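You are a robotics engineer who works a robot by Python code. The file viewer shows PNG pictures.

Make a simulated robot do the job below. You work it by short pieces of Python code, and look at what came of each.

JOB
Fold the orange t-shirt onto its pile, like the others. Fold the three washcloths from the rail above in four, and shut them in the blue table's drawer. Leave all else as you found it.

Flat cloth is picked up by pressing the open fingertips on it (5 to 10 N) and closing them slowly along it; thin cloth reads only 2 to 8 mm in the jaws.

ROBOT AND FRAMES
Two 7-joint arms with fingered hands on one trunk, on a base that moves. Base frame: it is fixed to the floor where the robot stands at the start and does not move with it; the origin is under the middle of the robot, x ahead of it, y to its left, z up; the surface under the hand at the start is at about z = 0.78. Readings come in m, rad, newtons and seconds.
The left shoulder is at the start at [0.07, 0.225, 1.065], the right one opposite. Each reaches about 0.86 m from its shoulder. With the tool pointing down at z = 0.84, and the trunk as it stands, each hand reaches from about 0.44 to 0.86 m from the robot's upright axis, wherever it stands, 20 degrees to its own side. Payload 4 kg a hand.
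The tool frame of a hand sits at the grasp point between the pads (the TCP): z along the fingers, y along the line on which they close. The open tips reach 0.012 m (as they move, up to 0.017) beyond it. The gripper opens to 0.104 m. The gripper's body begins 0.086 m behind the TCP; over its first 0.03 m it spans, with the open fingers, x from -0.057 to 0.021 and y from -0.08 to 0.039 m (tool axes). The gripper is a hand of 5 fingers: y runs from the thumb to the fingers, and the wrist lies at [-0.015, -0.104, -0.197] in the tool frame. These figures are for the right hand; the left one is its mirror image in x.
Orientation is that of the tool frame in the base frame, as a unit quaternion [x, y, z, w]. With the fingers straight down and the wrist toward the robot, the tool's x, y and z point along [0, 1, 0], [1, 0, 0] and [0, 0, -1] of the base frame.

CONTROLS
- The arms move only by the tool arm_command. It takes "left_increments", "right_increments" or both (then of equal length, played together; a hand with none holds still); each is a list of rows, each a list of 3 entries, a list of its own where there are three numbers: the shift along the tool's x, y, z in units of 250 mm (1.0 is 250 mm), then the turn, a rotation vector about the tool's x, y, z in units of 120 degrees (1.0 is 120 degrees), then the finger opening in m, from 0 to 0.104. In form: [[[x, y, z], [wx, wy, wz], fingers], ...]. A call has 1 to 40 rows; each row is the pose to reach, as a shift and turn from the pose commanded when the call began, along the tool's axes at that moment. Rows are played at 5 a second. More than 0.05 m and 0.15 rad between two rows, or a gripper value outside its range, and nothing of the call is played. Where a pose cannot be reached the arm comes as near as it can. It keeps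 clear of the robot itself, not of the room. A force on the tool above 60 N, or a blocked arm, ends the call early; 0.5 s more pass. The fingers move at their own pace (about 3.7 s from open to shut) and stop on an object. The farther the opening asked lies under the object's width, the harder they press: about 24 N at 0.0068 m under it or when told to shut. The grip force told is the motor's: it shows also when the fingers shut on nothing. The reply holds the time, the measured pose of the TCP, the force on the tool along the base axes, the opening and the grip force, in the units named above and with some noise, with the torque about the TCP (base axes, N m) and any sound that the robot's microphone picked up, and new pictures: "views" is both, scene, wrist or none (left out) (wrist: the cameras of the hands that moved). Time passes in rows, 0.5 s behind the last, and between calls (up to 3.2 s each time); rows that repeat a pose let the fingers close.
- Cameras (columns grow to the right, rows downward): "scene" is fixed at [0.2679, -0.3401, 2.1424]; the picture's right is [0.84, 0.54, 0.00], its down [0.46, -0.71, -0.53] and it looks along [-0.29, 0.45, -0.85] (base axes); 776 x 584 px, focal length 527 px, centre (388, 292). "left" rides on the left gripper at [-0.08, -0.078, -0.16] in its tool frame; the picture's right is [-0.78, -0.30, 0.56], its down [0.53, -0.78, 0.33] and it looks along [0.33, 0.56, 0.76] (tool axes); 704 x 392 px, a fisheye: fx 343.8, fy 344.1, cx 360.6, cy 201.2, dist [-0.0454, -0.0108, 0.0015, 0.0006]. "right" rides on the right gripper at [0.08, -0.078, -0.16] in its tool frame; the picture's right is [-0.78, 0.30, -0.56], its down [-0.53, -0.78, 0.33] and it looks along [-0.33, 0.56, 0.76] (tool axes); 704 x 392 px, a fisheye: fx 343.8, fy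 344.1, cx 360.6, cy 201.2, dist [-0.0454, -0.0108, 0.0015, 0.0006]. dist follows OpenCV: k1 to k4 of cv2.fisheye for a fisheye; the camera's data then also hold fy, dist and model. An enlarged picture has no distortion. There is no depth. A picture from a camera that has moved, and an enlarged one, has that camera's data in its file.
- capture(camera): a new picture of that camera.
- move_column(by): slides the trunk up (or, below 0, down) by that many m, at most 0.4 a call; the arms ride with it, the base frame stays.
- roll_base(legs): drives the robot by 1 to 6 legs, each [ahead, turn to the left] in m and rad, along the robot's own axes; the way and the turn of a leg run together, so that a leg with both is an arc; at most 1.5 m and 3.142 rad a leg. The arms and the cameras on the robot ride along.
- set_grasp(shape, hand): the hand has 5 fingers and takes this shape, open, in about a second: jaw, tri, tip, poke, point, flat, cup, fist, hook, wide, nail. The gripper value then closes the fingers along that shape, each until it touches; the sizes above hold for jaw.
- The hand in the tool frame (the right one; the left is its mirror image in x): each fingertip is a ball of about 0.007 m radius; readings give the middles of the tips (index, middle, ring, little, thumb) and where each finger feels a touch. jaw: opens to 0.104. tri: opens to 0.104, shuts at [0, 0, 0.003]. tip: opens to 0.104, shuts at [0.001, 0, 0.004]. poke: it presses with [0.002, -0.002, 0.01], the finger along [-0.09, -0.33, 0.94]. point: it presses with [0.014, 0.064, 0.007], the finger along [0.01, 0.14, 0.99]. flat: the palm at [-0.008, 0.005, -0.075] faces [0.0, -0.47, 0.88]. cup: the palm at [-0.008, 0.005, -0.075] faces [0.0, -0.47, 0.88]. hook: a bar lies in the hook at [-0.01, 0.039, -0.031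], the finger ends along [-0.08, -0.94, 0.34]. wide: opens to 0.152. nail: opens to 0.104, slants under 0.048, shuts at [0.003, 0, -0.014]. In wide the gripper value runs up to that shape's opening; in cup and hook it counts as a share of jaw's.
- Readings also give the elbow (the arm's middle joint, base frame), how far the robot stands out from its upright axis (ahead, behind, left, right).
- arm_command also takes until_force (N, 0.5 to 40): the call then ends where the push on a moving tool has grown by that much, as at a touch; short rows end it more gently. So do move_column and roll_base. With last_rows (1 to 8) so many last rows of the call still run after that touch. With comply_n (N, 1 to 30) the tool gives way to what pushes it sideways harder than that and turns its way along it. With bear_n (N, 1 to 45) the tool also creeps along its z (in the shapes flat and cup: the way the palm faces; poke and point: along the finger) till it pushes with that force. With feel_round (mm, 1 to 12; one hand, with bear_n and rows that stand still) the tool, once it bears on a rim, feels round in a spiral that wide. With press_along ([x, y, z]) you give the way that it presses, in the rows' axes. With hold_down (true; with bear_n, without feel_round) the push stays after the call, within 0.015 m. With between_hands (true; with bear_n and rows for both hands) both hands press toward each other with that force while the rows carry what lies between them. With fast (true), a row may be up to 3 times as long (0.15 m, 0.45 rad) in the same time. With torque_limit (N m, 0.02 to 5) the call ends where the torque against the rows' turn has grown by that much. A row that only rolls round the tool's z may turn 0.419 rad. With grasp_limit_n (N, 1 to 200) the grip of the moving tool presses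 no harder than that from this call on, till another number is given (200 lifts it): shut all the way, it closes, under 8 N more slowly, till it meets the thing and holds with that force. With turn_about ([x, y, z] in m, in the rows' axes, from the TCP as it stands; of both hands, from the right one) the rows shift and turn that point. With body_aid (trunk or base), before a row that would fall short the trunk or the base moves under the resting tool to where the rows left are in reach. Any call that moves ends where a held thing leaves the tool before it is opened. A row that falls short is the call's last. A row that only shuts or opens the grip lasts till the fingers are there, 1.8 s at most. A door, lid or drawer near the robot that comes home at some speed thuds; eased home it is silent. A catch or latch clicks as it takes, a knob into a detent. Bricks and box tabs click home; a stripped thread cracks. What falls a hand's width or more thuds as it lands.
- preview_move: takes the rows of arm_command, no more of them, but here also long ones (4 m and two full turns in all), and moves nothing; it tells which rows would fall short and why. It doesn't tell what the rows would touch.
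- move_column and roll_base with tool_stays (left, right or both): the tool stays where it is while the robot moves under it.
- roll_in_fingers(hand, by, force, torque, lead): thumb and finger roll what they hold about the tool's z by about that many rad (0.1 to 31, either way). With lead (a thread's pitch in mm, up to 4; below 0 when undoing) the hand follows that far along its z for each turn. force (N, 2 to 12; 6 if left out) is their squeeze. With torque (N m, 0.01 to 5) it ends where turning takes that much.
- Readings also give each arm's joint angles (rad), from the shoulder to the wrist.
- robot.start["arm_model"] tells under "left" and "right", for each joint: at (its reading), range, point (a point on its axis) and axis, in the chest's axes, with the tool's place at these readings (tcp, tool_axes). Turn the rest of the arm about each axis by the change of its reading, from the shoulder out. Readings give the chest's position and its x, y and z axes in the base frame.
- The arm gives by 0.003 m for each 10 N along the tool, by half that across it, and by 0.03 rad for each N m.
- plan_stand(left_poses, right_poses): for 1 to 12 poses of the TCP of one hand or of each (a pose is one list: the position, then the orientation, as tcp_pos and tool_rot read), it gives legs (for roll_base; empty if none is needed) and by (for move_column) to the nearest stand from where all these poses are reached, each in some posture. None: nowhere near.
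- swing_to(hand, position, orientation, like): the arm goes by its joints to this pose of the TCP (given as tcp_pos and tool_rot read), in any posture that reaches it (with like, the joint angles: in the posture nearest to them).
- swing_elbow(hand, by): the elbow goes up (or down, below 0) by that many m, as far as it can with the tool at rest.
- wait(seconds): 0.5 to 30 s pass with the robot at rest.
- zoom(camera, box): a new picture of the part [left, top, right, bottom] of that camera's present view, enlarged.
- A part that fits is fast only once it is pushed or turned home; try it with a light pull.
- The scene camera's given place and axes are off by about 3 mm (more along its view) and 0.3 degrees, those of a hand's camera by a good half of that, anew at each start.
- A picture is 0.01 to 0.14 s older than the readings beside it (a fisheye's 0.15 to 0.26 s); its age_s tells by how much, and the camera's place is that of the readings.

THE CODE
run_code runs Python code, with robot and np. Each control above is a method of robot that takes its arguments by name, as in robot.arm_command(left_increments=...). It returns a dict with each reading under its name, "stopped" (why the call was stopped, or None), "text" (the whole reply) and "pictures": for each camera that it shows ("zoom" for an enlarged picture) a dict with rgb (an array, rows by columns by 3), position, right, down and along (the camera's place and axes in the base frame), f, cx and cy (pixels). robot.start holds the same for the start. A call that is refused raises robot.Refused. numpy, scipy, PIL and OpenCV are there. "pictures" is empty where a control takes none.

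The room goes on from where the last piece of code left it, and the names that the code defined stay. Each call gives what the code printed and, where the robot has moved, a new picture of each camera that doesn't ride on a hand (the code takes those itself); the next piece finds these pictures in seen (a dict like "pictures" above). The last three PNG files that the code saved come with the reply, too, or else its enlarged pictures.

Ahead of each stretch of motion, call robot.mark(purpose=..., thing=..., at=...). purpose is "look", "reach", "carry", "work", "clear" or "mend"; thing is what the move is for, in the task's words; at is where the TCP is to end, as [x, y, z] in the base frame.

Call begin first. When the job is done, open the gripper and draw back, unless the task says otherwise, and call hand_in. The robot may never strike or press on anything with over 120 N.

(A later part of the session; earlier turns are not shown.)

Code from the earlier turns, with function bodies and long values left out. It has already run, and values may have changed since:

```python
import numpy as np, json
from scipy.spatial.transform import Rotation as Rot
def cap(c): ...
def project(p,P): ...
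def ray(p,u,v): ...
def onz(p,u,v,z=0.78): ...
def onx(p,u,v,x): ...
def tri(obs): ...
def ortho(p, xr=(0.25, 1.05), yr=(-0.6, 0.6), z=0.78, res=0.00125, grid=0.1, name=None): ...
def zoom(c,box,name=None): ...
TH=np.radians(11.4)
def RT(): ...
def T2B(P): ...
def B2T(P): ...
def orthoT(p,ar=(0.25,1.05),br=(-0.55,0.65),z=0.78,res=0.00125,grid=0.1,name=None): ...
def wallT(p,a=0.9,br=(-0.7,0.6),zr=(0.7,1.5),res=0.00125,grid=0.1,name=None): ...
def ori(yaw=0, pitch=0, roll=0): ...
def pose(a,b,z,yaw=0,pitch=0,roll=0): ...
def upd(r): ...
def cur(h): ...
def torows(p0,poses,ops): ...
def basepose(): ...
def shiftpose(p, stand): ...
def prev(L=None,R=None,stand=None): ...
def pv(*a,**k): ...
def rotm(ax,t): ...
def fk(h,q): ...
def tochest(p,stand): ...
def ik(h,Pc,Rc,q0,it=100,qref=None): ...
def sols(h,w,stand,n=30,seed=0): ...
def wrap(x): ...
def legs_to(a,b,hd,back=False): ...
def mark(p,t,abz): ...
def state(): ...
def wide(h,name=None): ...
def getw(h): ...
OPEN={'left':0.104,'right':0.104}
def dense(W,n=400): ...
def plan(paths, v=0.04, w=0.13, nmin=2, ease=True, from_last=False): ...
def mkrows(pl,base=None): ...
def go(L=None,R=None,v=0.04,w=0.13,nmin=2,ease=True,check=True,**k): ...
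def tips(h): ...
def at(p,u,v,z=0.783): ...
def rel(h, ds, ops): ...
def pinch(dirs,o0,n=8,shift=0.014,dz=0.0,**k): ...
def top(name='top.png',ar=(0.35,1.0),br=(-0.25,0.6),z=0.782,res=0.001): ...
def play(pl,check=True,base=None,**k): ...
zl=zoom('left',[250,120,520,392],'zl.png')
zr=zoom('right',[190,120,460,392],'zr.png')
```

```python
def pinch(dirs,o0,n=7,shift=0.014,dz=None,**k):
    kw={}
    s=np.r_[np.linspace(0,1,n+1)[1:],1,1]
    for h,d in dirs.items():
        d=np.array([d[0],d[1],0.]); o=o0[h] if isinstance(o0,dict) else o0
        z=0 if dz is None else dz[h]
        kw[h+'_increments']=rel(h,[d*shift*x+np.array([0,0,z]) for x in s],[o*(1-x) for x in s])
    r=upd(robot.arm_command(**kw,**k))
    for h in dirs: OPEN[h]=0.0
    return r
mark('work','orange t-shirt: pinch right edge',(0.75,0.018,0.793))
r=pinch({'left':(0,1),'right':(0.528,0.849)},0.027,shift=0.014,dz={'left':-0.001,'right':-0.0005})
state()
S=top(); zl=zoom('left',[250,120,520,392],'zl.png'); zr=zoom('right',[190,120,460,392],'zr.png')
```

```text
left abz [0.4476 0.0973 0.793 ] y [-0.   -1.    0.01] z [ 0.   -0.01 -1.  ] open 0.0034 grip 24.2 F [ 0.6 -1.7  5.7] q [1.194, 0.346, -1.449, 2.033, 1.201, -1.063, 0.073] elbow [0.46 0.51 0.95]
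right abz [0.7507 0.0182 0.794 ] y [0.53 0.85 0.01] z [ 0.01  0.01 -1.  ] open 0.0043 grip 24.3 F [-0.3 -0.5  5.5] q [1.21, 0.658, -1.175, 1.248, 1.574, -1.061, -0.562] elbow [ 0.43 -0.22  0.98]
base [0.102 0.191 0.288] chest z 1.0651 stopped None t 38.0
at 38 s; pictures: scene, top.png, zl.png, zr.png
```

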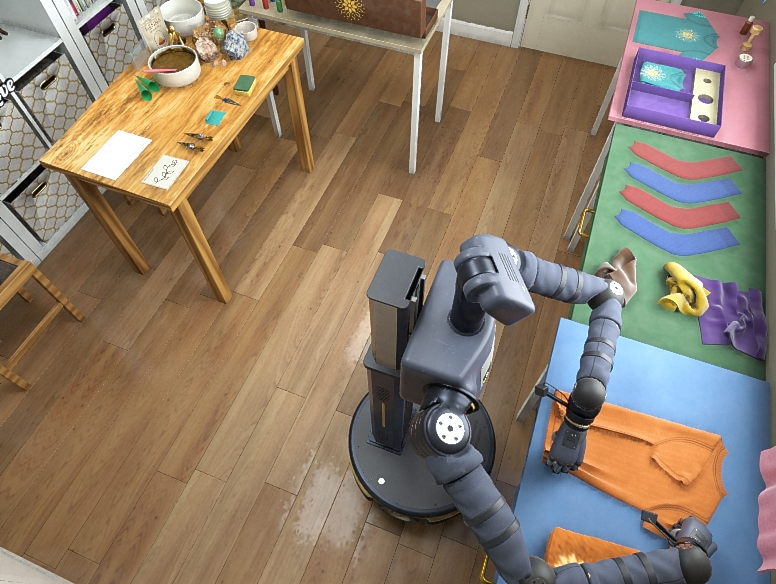

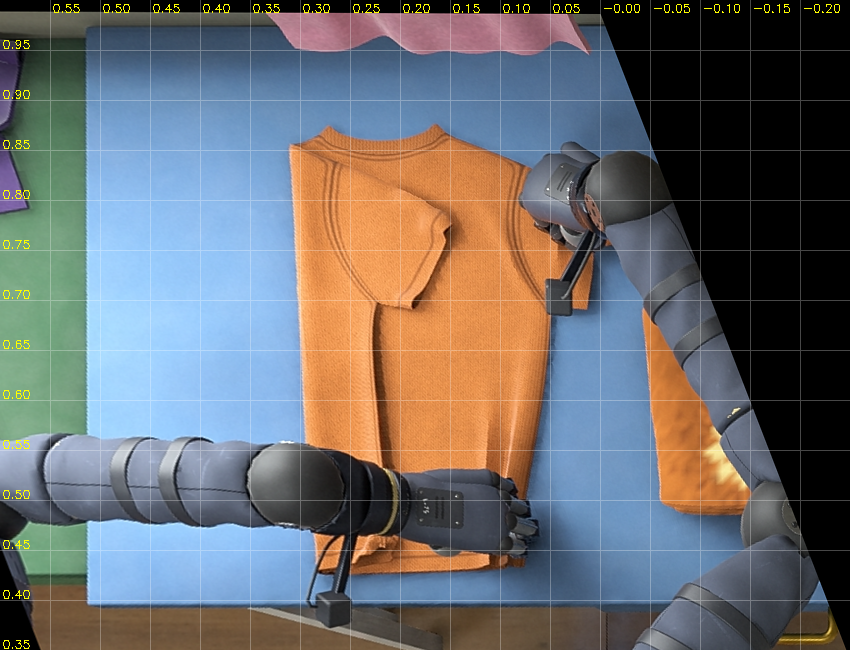

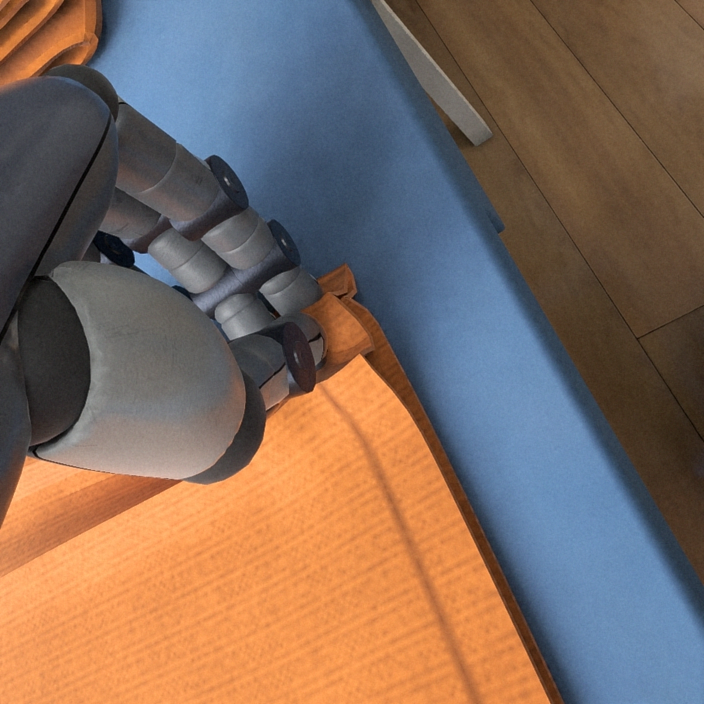

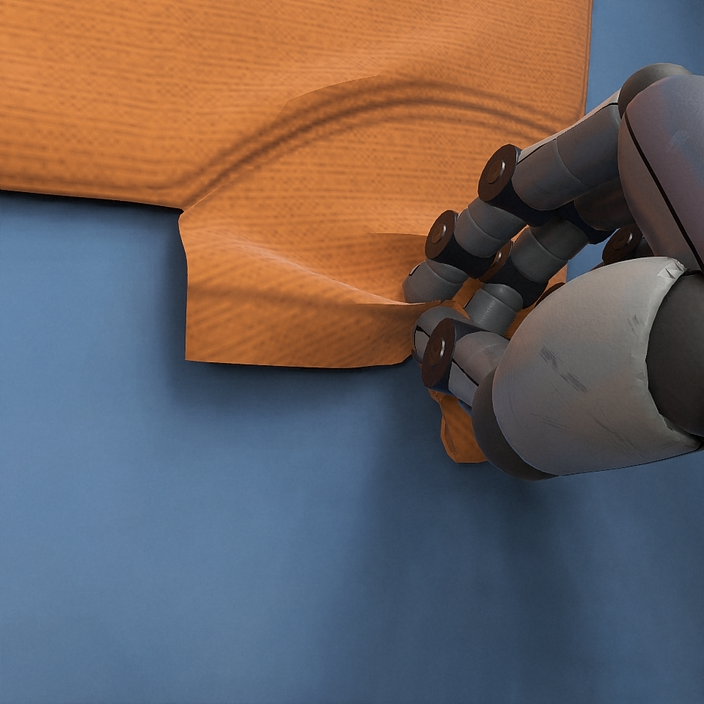

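```python
mark('work','orange t-shirt: fold right side in',(0.756,0.25,0.82))
r=go(R=[(0.752,0.036,0.845,62,-5,-3,0),(0.755,0.125,0.886,76,-16,-9,0),(0.756,0.20,0.862,86,-24,-14,0),(0.756,0.236,0.822,90,-27,-16,0)],
     L=[(0.448,0.099,0.816,-90,5,0,0),(0.448,0.117,0.834,-90,12,0,0),(0.448,0.138,0.83,-90,19,0,0),(0.448,0.151,0.815,-90,22,0,0)],v=0.02,w=0.1)
state()
S=top(); 
r=go(R=[(0.756,0.251,0.824,90,-27,-16,0.03)],L=[(0.448,0.164,0.815,-90,18,0,0.03)],nmin=6,ease=False)
state()
S=top('top2.png'); zl=zoom('left',[190,60,580,392],'zl.png'); zr=zoom('right',[130,60,520,392],'zr.png')
```

```text
left abz [0.4488 0.1517 0.8125] y [ 0.   -0.93  0.37] z [-0.01 -0.37 -0.93] open 0.0009 grip 23.9 F [0.8 0.3 0. ] q [1.002, 0.723, -1.328, 2.189, 1.401, -0.693, -0.293] elbow [0.39 0.62 0.93]
right abz [0.7557 0.2356 0.8188] y [-0.01  0.89 -0.45] z [ 0.27 -0.43 -0.86] open 0.0009 grip 23.9 F [-0.9  0.9  3. ] q [1.463, -0.063, -1.428, 0.796, 1.349, -1.311, -0.864] elbow [0.5  0.01 1.03]
base [0.102 0.191 0.288] chest z 1.0656 stopped None t 41.7
left abz [0.4477 0.1642 0.8149] y [-0.   -0.95  0.31] z [ 0.   -0.31 -0.95] open 0.0288 grip 0.1 F [ 0.3 -0.6  0.5] q [1.035, 0.74, -1.328, 2.218, 1.384, -0.749, -0.255] elbow [0.39 0.63 0.94]
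right abz [0.7557 0.2511 0.8245] y [ 0.    0.89 -0.46] z [ 0.27 -0.44 -0.86] open 0.0279 grip 0.1 F [-0.2  0.6  1.4] q [1.477, -0.126, -1.422, 0.723, 1.346, -1.319, -0.867] elbow [0.49 0.03 1.04]
base [0.102 0.191 0.288] chest z 1.0656 stopped None t 43.3
at 43 s; pictures: scene, top2.png, zl.png, zr.png
```

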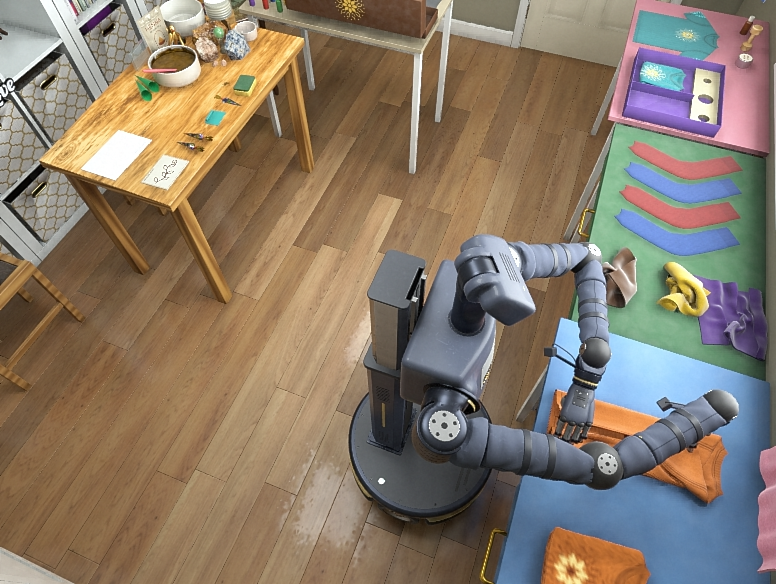

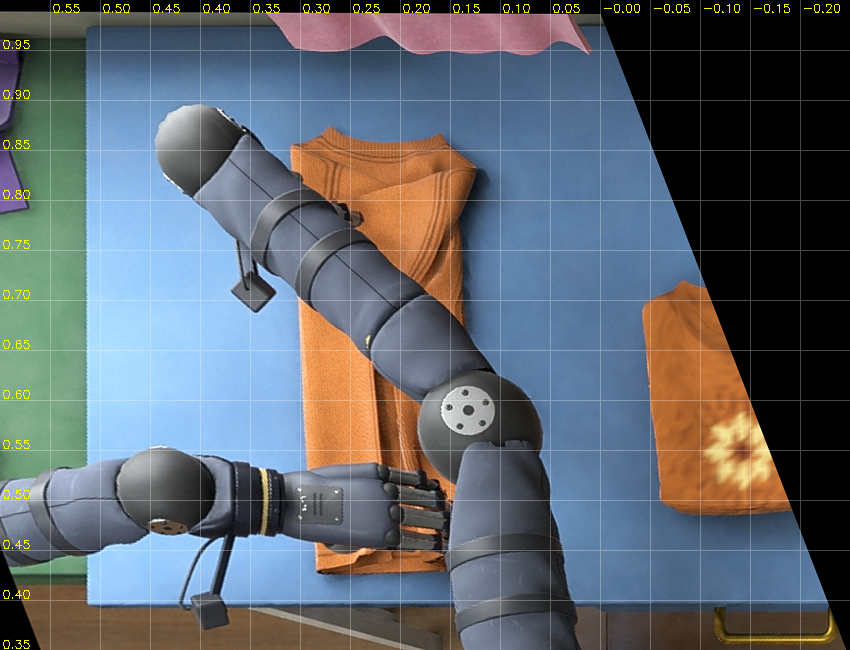

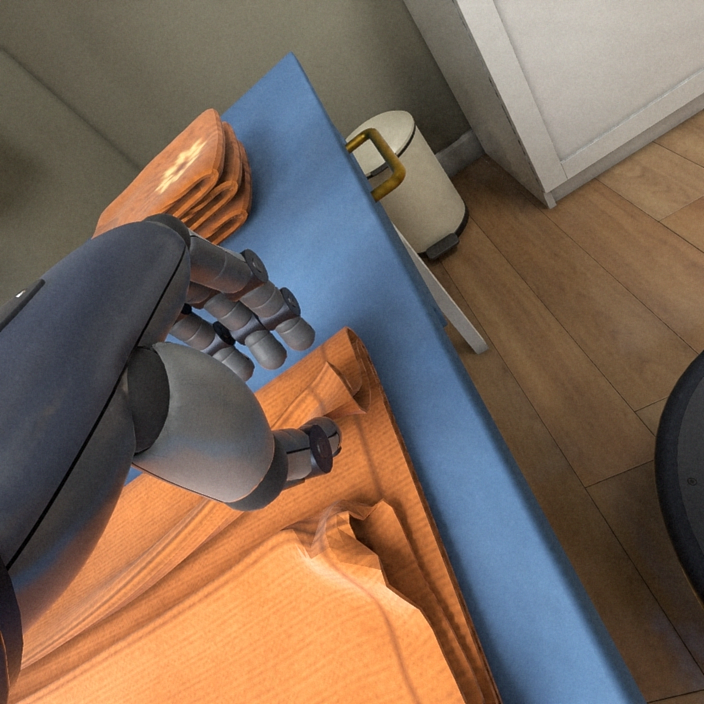

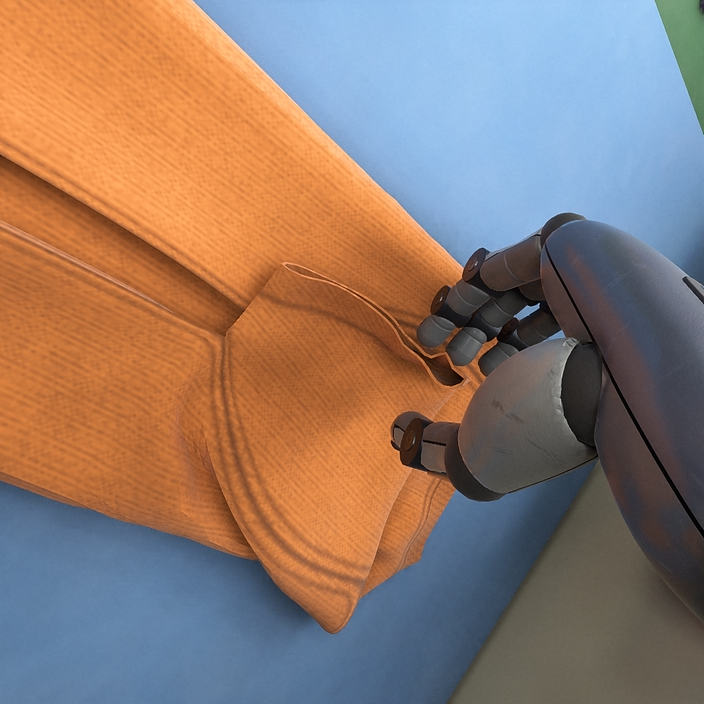

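```python
mark('work','orange t-shirt: stroke the right edge flat',(0.745,0.30,0.86))
r=go(R=[(0.754,0.262,0.822,88,0,-12,0.03),(0.752,0.283,0.816,86,12,-10,0.03),(0.752,0.312,0.818,85,12,-10,0.03),(0.735,0.32,0.855,80,8,-6,0.03)],
     L=[(0.448,0.163,0.813,-90,-5,0,0.03),(0.448,0.182,0.8105,-90,-14,0,0.03),(0.448,0.215,0.8105,-90,-14,0,0.03),(0.448,0.24,0.85,-80,-5,0,0.03)],v=0.015,w=0.14)
state()
S=top(); zl=wide('left','zl.png'); zr=wide('right','zr.png')
```

```text
left abz [0.4477 0.24   0.8504] y [ 0.17 -0.98 -0.08] z [-0.02  0.08 -1.  ] open 0.0288 grip 0.1 F [-1.4  0.5  0.3] q [1.311, 0.77, -1.332, 2.323, 1.405, -1.18, 0.131] elbow [0.41 0.63 1.01]
right abz [0.7351 0.3204 0.8545] y [0.17 0.98 0.14] z [ 0.12  0.12 -0.99] open 0.0285 grip 0.0 F [-0.2  1.7 -0.3] q [1.365, 0.063, -1.264, 0.99, 1.578, -0.977, -0.634] elbow [ 0.5  -0.03  1.  ]
base [0.102 0.191 0.288] chest z 1.0657 stopped None t 46.5
at 47 s; pictures: scene, top.png, zl.png, zr.png
```

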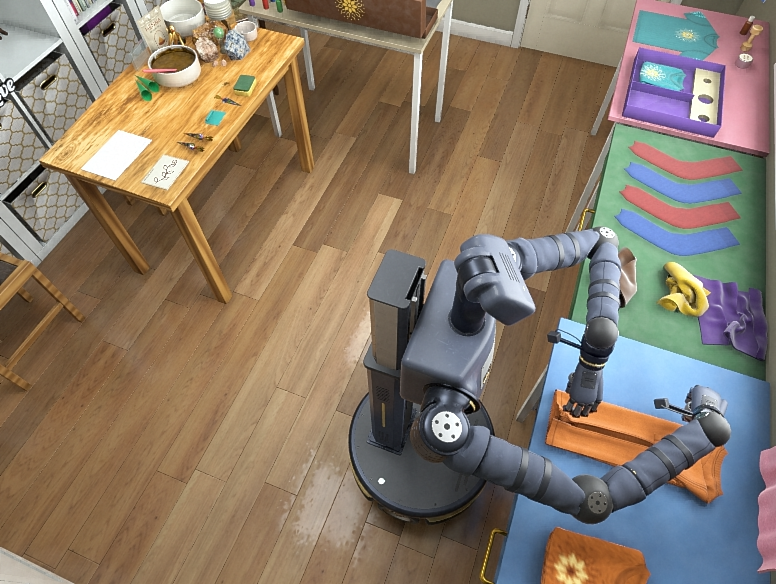

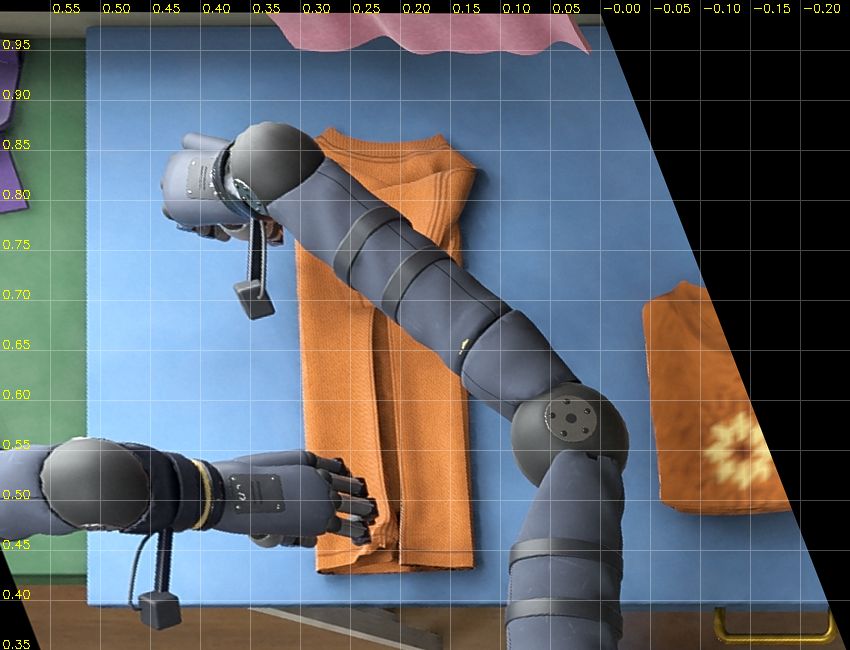

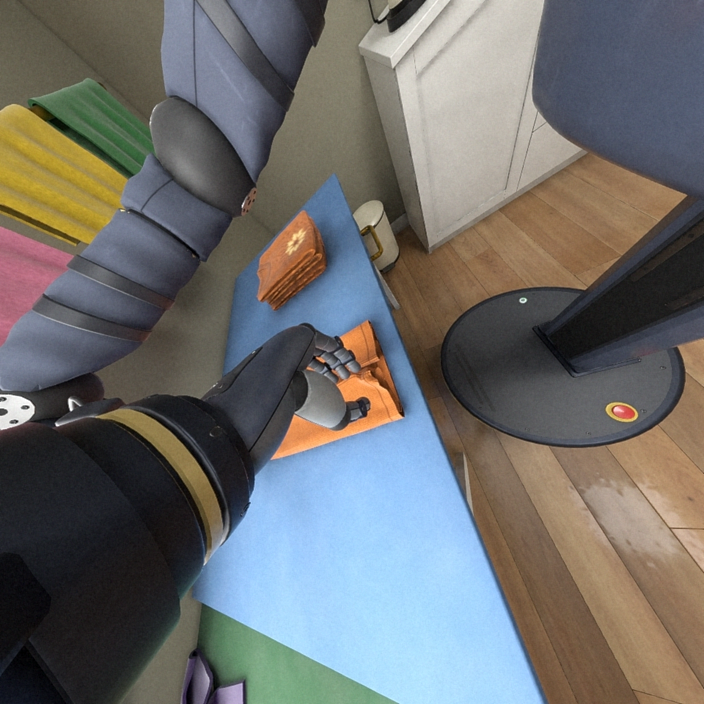

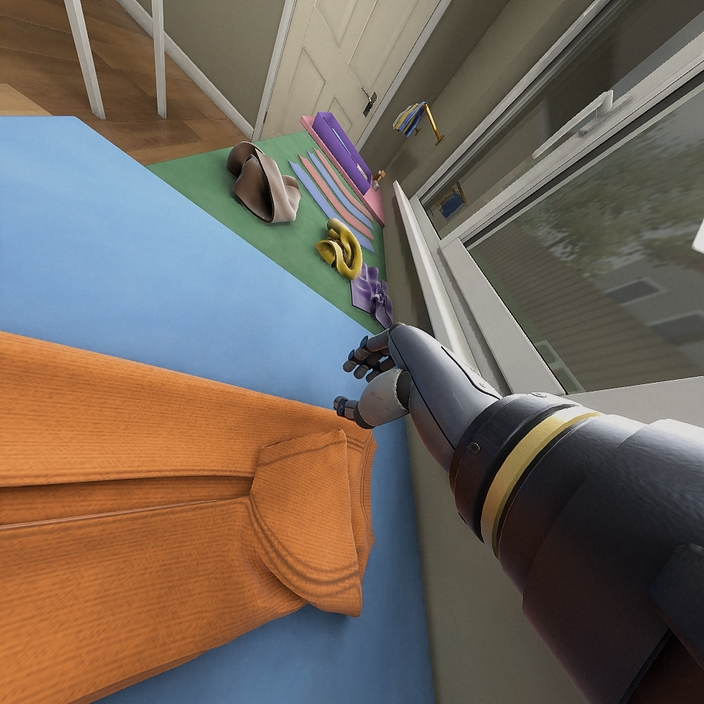

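```python
print('hem',at(zl,403,417,0.786),at(zl,370,321,0.786))
print('shoulder R',B2T(tri([(zr,359,615),(S,*project(S,T2B([0.833,0.124,0.782])))])[0]))
def pvp(L=None,R=None,**k):
    paths={h:p for h,p in(('left',L),('right',R)) if p is not None}
    pl=plan(paths,**k); n=len(next(iter(pl.values())))
    if n>40:
        idx=np.unique(np.linspace(0,n-1,40).round().astype(int)); pl={h:D[idx] for h,D in pl.items()}
    t=robot.preview_move(**mkrows(pl))['text']
    return n,' | '.join(l for l in t.split('\n') if 'fingertips at' not in l)
for yw,rl in [(25,8),(33,8),(33,12),(40,8)]:
    L=[(0.45,0.28,0.86,-55,0,0,0.027),(0.446,0.265,0.815,-yw,0,-rl,0.027),(0.446,0.265,0.795,-yw,0,-rl,0.027),(0.50,0.268,0.90,-yw,0,-rl,0),(0.65,0.275,0.96,-yw,0,-rl,0),(0.82,0.285,0.83,-yw,0,-rl,0),(0.89,0.285,0.83,-yw,12,-rl,0.03)]
    R=[(0.58,0.14,0.88,50,0,0,0.027),(0.448,0.155,0.815,yw,0,rl,0.027),(0.448,0.155,0.795,yw,0,rl,0.027),(0.50,0.158,0.90,yw,0,rl,0),(0.65,0.16,0.96,yw,0,rl,0),(0.82,0.165,0.83,yw,0,rl,0),(0.89,0.165,0.83,yw,12,rl,0.03)]
    print(yw,rl,pvp(L,R))
print((Rot.from_euler('z',-TH)*ori(25,0,8)).as_matrix()[:,2])
```

```text
hem [0.4243 0.2871 0.786 ] [0.4286 0.1279 0.786 ]
shoulder R [0.82811279 0.1201027  0.79179053]
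25 8 (28, 'left hand would fall short: row 8, 9, 10, 11, 12, 13 (row 8: joint 4 at its end (1 is at the shoulder); short by 0.003 m and 0.087 rad; another posture of the arm reaches the last pose; with body_aid the robot looks for a place from which the rows are in reach)')
33 8 (27, 'left hand would fall short: row 8, 9, 10, 11 (row 8: joint 4 at its end (1 is at the shoulder); short by 0.004 m and 0.052 rad; another posture of the arm reaches the last pose; with body_aid the robot looks for a place from which the rows are in reach)')
33 12 (27, 'left hand would fall short: row 8, 9, 10 (row 8: joint 4 at its end (1 is at the shoulder); short by 0.003 m and 0.052 rad; another posture of the arm reaches the last pose; with body_aid the robot looks for a place from which the rows are in reach)')
40 8 (27, 'left hand would fall short: row 9 (row 9: joint 4 at its end (1 is at the shoulder); short by 0.01 m and 0.087 rad; the last pose is in reach with the trunk moved by -0.05 m; with body_aid the robot looks for a place from which the rows are in reach)')
[-0.05881709  0.12613367 -0.99026807]
at 47 s; pictures: scene
```

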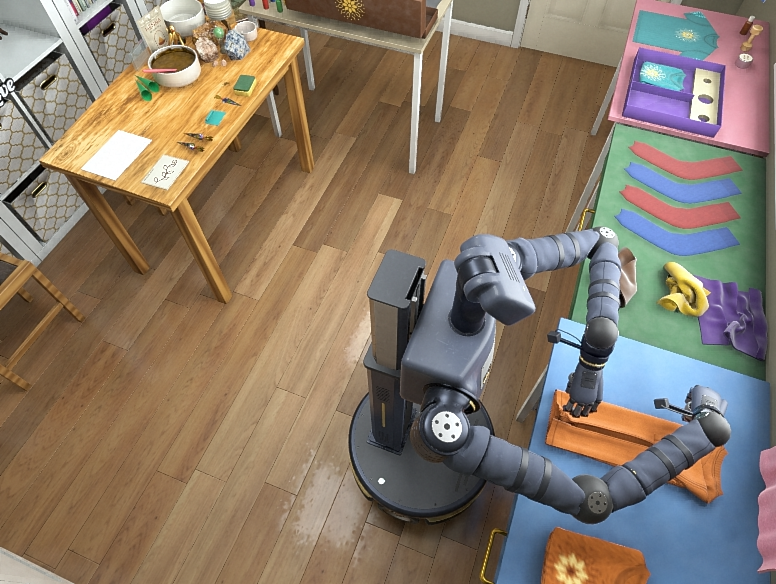

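```python
mark('reach','orange t-shirt: hem corners',(0.446,0.265,0.82))
r=upd(robot.move_column(by=0.07,tool_stays='both')); state()
yw,rl=28,6
L=[(0.45,0.28,0.86,-55,0,0,0.027),(0.446,0.265,0.82,-yw,0,-rl,0.027),(0.446,0.265,0.795,-yw,0,-rl,0.027),(0.50,0.268,0.90,-yw,0,-rl,0),(0.65,0.275,0.96,-yw,0,-rl,0),(0.82,0.285,0.83,-yw,0,-rl,0),(0.89,0.285,0.83,-yw,12,-rl,0.03)]
R=[(0.60,0.14,0.88,50,0,0,0.027),(0.449,0.152,0.82,yw,0,rl,0.027),(0.449,0.152,0.795,yw,0,rl,0.027),(0.50,0.158,0.90,yw,0,rl,0),(0.65,0.16,0.96,yw,0,rl,0),(0.82,0.165,0.83,yw,0,rl,0),(0.89,0.165,0.83,yw,12,rl,0.03)]
res=pvp(L,R); print(res)
r=go(L=L[:2],R=R[:2]); state(); print(tips('left'),tips('right'))
S=top(); zl=zoom('left',[190,60,580,392],'zl.png'); zr=zoom('right',[130,60,520,392],'zr.png')
```

```text
left abz [0.4486 0.2399 0.8497] y [ 0.17 -0.98 -0.08] z [-0.02  0.08 -1.  ] open 0.0288 grip 0.1 F [-1.6  1.  -0.1] q [1.176, 0.777, -1.442, 2.283, 1.218, -1.079, 0.086] elbow [0.4  0.63 1.04]
right abz [0.7357 0.3207 0.8537] y [0.17 0.98 0.14] z [ 0.12  0.12 -0.99] open 0.0285 grip 0.0 F [0.1 0.6 1.1] q [1.265, 0.045, -1.302, 0.93, 1.576, -0.881, -0.724] elbow [ 0.49 -0.03  1.04]
base [0.102 0.191 0.288] chest z 1.1338 stopped None t 48.3
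(27, 'every row is in reach')
left abz [0.4452 0.2649 0.8202] y [ 0.88 -0.47 -0.  ] z [-0.05 -0.09 -0.99] open 0.0273 grip 0.2 F [-0.5 -0.4  0.5] q [0.834, 0.848, -1.367, 2.487, 0.469, -1.319, 1.119] elbow [0.34 0.65 0.98]
right abz [0.4487 0.1525 0.82  ] y [0.88 0.47 0.01] z [-0.04  0.1  -0.99] open 0.0273 grip 0.1 F [0.4 1.5 1.9] q [0.935, 0.728, -1.478, 2.447, 0.438, -1.37, 1.229] elbow [ 0.38 -0.24  0.98]
base [0.102 0.191 0.288] chest z 1.135 stopped None t 51.1
[[0.46   0.2503 0.8163]
 [0.4697 0.265  0.8143]
 [0.4767 0.2784 0.8176]
 [0.4862 0.2931 0.8274]
 [0.4263 0.2737 0.8175]] [[0.4647 0.1673 0.8169]
 [0.4726 0.1531 0.8148]
 [0.4802 0.1394 0.8173]
 [0.4898 0.1251 0.8278]
 [0.4297 0.142  0.8174]]
at 51 s; pictures: scene, top.png, zl.png, zr.png
```

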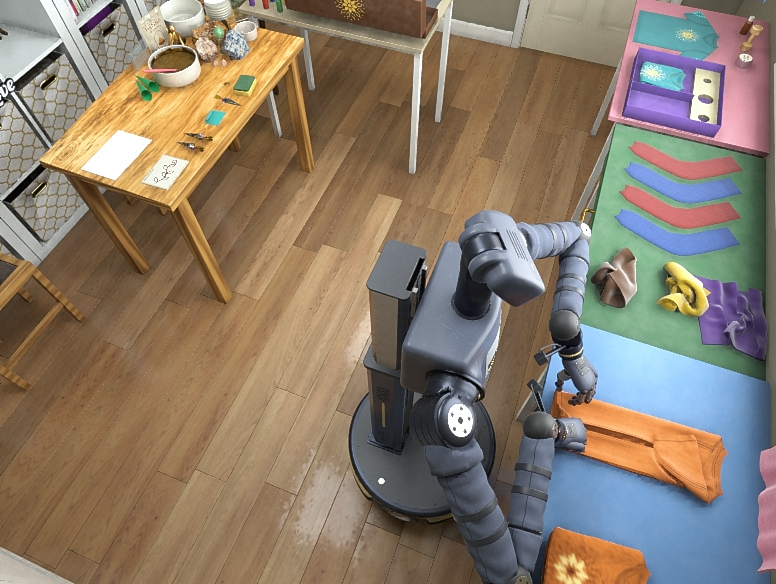

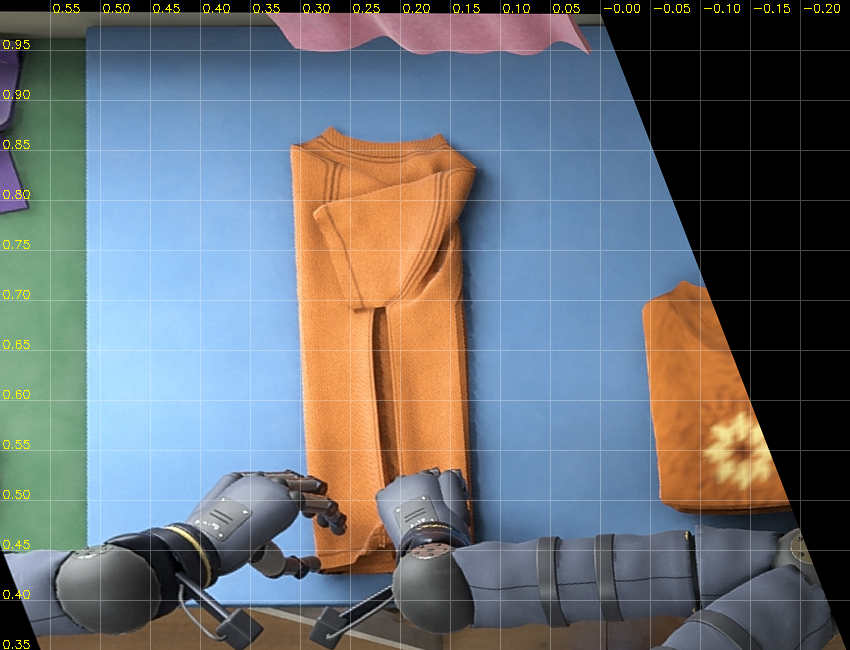

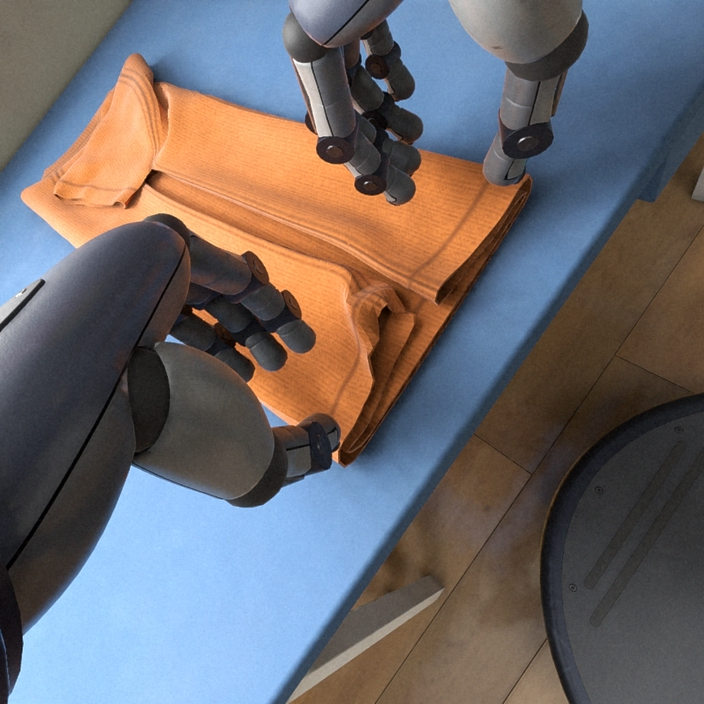

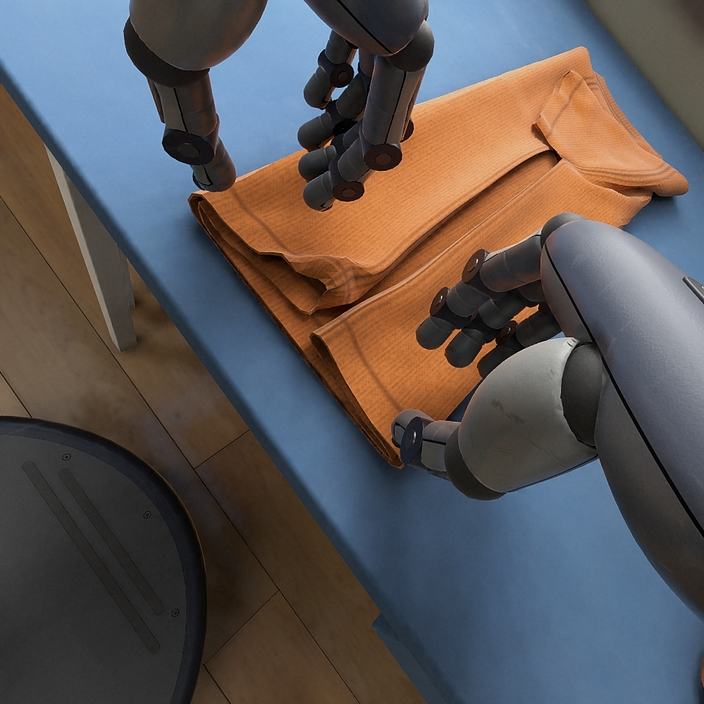

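```python
for a_,b_ in [((zl,343,466),(zr,190,197)),((zl,375,378),(zr,255,252)),((zl,437,303),(zr,312,333)),((zl,531,177),(zr,400,467)),((zl,135,54),(zr,688,192)),((zl,24,195),(zr,585,47))]:
    X,e=tri([a_,b_]); print(B2T(X).round(4),np.round(e,4))
mark('reach','orange t-shirt: hem corners',(0.453,0.263,0.796))
r=go(L=[(0.453,0.263,0.803,-yw,0,-4,0.032),(0.453,0.263,0.7945,-yw,0,-4,0.032)],R=[(0.455,0.153,0.803,yw,0,4,0.032),(0.455,0.153,0.7945,yw,0,4,0.032)],v=0.006)
state()
```

```text
[0.4232 0.2885 0.7789] [0.0001 0.0001]
[0.4299 0.2466 0.79  ] [0.001 0.001]
[0.4298 0.2009 0.7854] [0. 0.]
[0.4264 0.1277 0.7881] [0.0012 0.0012]
[0.8898 0.1155 0.7698] [0.0032 0.0032]
[0.8845 0.3147 0.777 ] [0.0002 0.0002]
left abz [0.4533 0.2627 0.796 ] y [ 0.88 -0.47 -0.  ] z [-0.04 -0.06 -1.  ] open 0.0313 grip 0.0 F [-0.7  1.3  3.8] q [0.82, 0.82, -1.421, 2.423, 0.398, -1.293, 1.112] elbow [0.35 0.65 0.97]
right abz [0.4547 0.1523 0.7963] y [ 0.88  0.47 -0.  ] z [-0.04  0.06 -1.  ] open 0.031 grip 0.0 F [-0.3 -0.1  5.5] q [0.923, 0.709, -1.527, 2.386, 0.389, -1.349, 1.22] elbow [ 0.38 -0.23  0.98]
base [0.102 0.191 0.288] chest z 1.1349 stopped None t 52.9
at 53 s; pictures: scene
```

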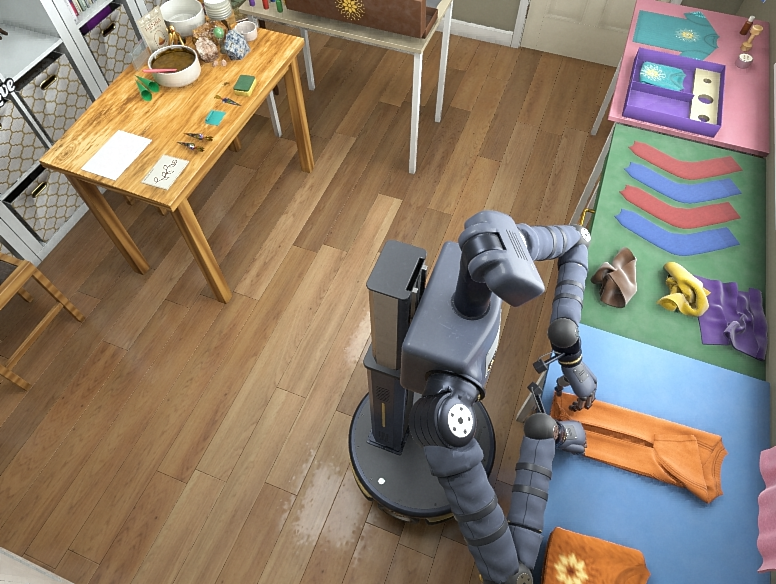

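```python
mark('work','orange t-shirt: pinch the hem',(0.461,0.263,0.796))
r=pinch({'left':(1,0),'right':(1,0)},0.032,n=8,shift=0.008,dz={'left':-0.0013,'right':-0.0008})
state()
S=top(); zl=zoom('left',[190,60,580,392],'zl.png'); zr=zoom('right',[130,60,520,392],'zr.png')
```

```text
left abz [0.4616 0.2632 0.7947] y [ 0.88 -0.47 -0.  ] z [-0.03 -0.06 -1.  ] open 0.004 grip 24.3 F [-0.9 -0.8  3.9] q [0.826, 0.822, -1.412, 2.4, 0.41, -1.271, 1.098] elbow [0.35 0.65 0.98]
right abz [0.4621 0.153  0.7958] y [ 0.88  0.47 -0.  ] z [-0.04  0.06 -1.  ] open 0.0074 grip 24.3 F [-2.2  1.2  5. ] q [0.93, 0.707, -1.518, 2.365, 0.405, -1.333, 1.208] elbow [ 0.38 -0.23  0.98]
base [0.102 0.191 0.288] chest z 1.1349 stopped None t 55.7
at 57 s; pictures: scene, top.png, zl.png, zr.png
```

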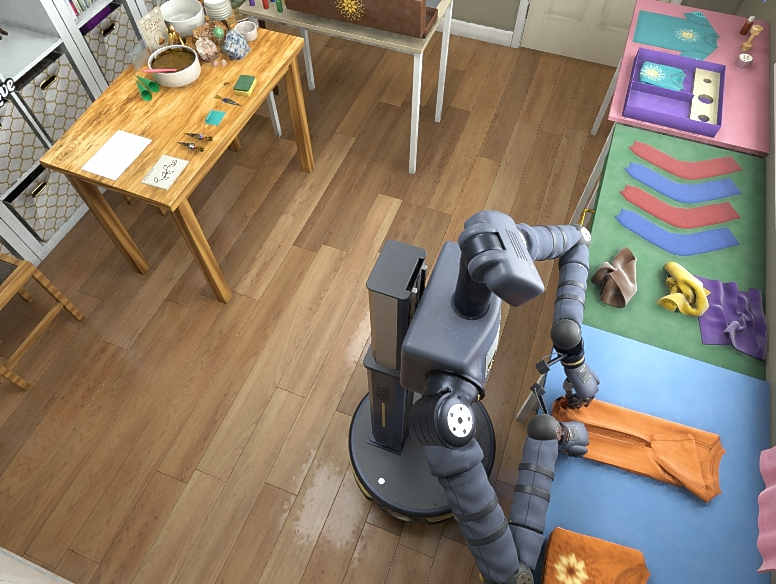

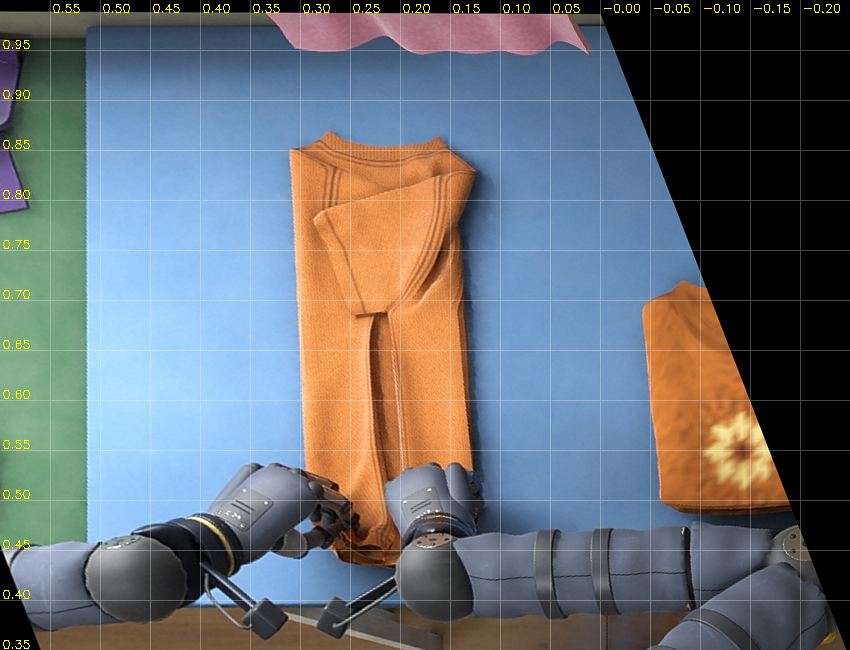

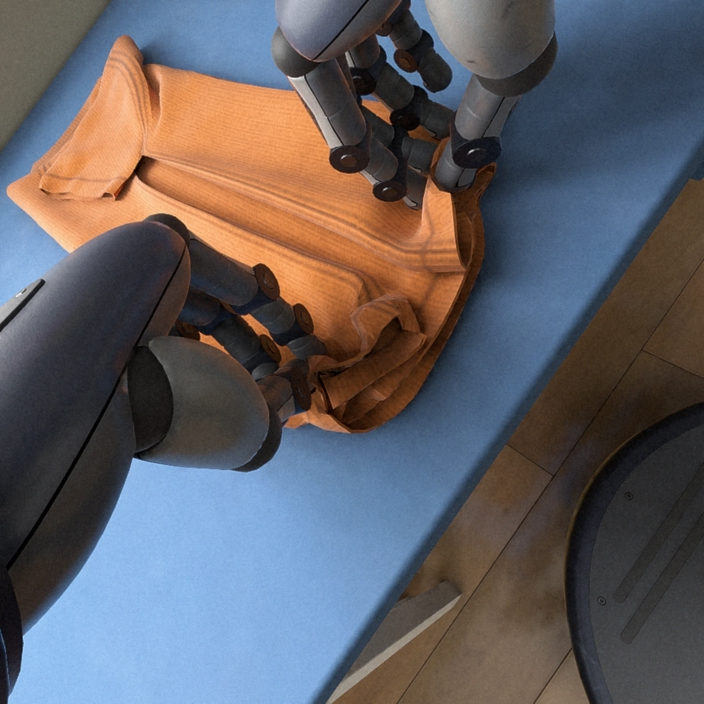

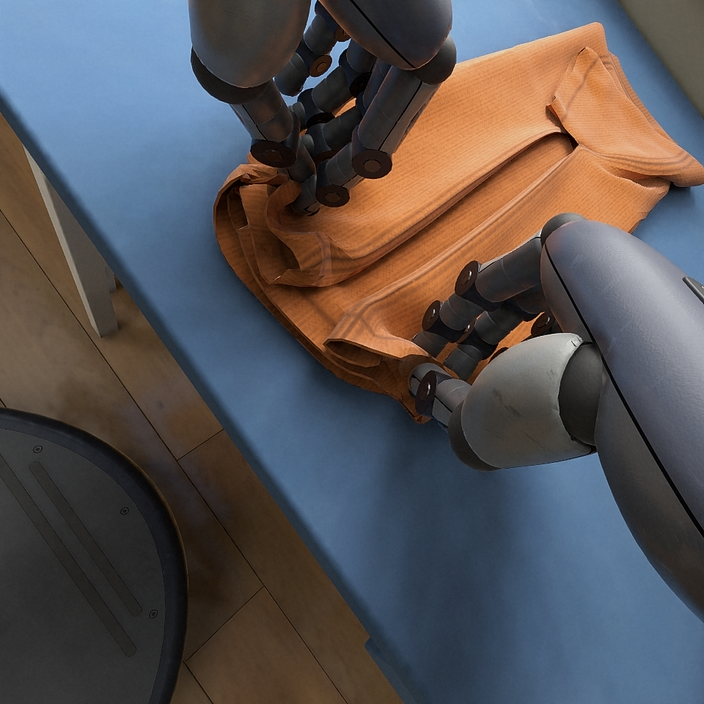

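```python
mark('work','orange t-shirt: fold in half',(0.797,0.277,0.83))
arc=[(0.475,0.845,0),(0.535,0.905,0),(0.635,0.937,-3),(0.74,0.90,-6),(0.797,0.832,-8)]
L=[(a,0.2632+0.014*(a-0.46)/0.337,z,-yw,p,-4,0) for a,z,p in arc]
R=[(a,0.153+0.010*(a-0.46)/0.337,z,yw,p,4,0) for a,z,p in arc]
r=go(L=L,R=R,v=0.025)
state()
S=top(); zl=wide('left','zl.png'); zr=wide('right','zr.png')
```

```text
left abz [0.7963 0.2765 0.8316] y [ 0.87 -0.47 -0.14] z [-0.16  0.01 -0.99] open 0.0009 grip 24.2 F [-2.   0.8 -0.2] q [1.241, 0.291, -1.196, 0.956, 1.162, -1.096, 0.126] elbow [0.48 0.5  1.04]
right abz [0.7973 0.1638 0.83  ] y [ 0.87  0.47 -0.13] z [-0.15 -0.   -0.99] open 0.0068 grip 24.7 F [-0.9  0.8  2.8] q [1.283, 0.19, -1.286, 0.894, 1.171, -1.049, 0.213] elbow [ 0.49 -0.07  1.05]
base [0.102 0.191 0.288] chest z 1.1347 stopped None t 61.6
at 62 s; pictures: scene, top.png, zl.png, zr.png
```

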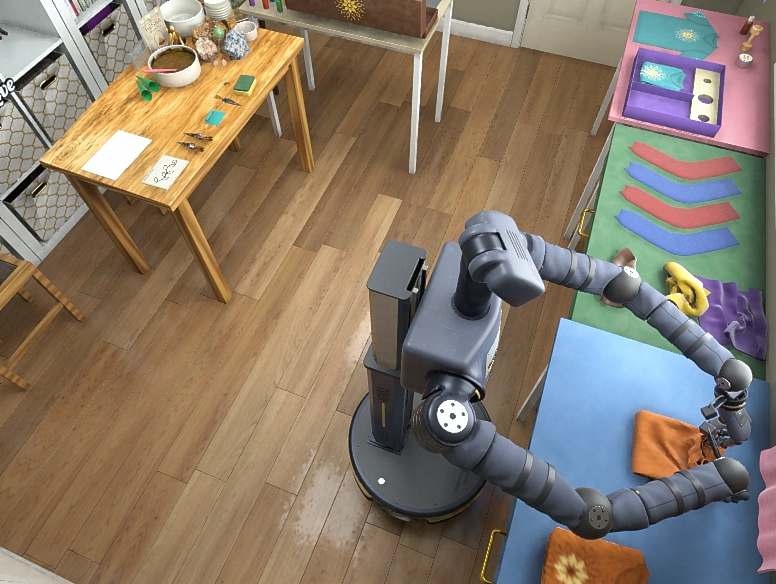

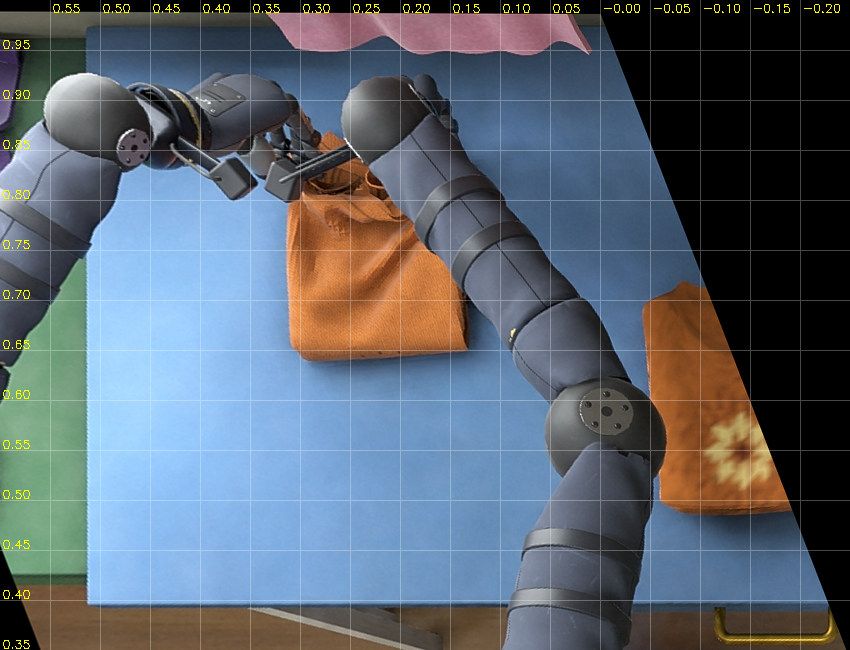

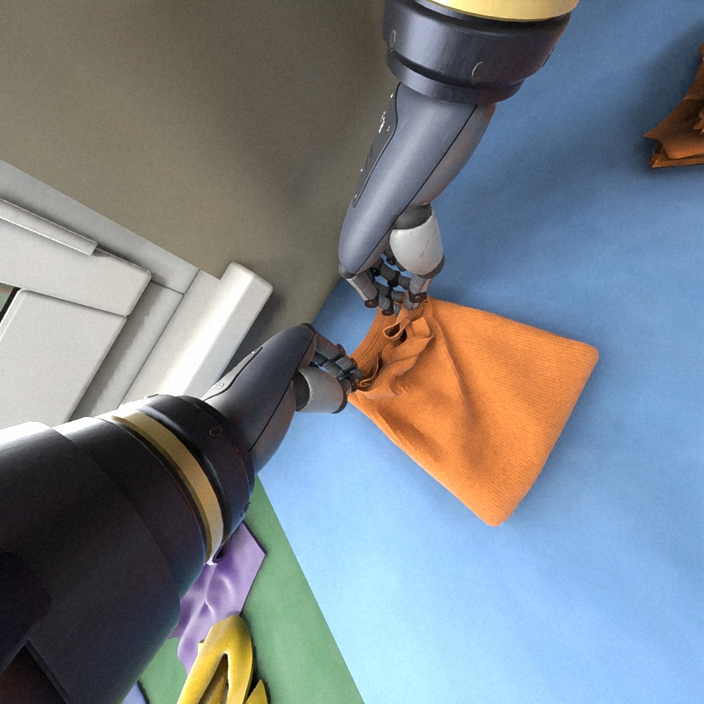

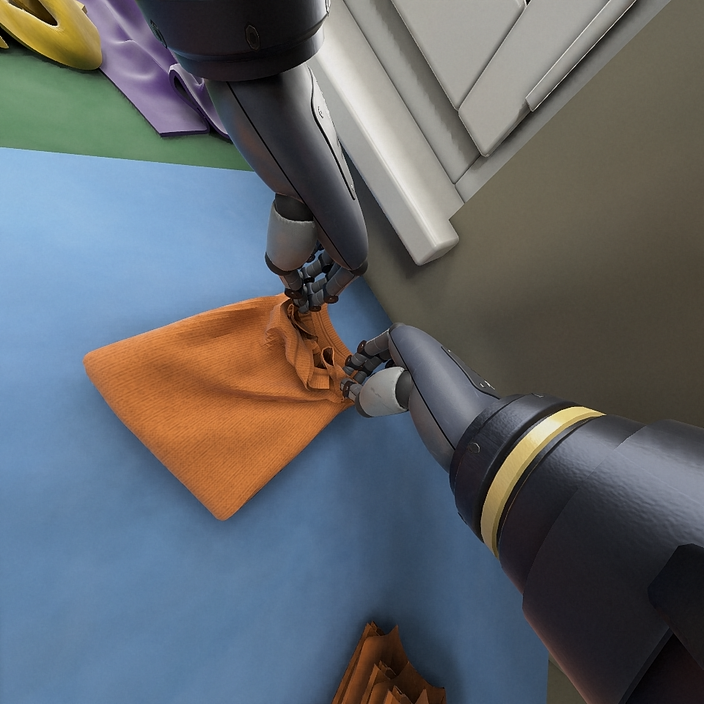

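```python
mark('work','orange t-shirt: lay the hem down',(0.818,0.283,0.832))
r=go(L=[(0.802,0.286,0.828,-yw,-8,-4,0),(0.816,0.284,0.831,-yw,-6,-4,0.032)],R=[(0.802,0.154,0.828,yw,-8,4,0),(0.816,0.156,0.831,yw,-6,4,0.032)],v=0.004,ease=False)
state()
S=top(); zl=zoom('left',[230,100,540,392],'zl.png'); zr=zoom('right',[170,100,480,392],'zr.png')
```

```text
left abz [0.8166 0.2834 0.8312] y [ 0.88 -0.47 -0.1 ] z [-0.12 -0.01 -0.99] open 0.031 grip 0.0 F [-2.6  1.1  0.5] q [1.248, 0.262, -1.171, 0.855, 1.178, -1.047, 0.047] elbow [0.48 0.49 1.04]
right abz [0.8161 0.1561 0.8314] y [ 0.88  0.47 -0.11] z [-0.13  0.   -0.99] open 0.0301 grip 0.1 F [-1.7  0.1  0.8] q [1.293, 0.155, -1.26, 0.778, 1.196, -1.023, 0.12] elbow [ 0.49 -0.06  1.05]
base [0.102 0.191 0.288] chest z 1.1347 stopped None t 63.8
at 64 s; pictures: scene, top.png, zl.png, zr.png
```

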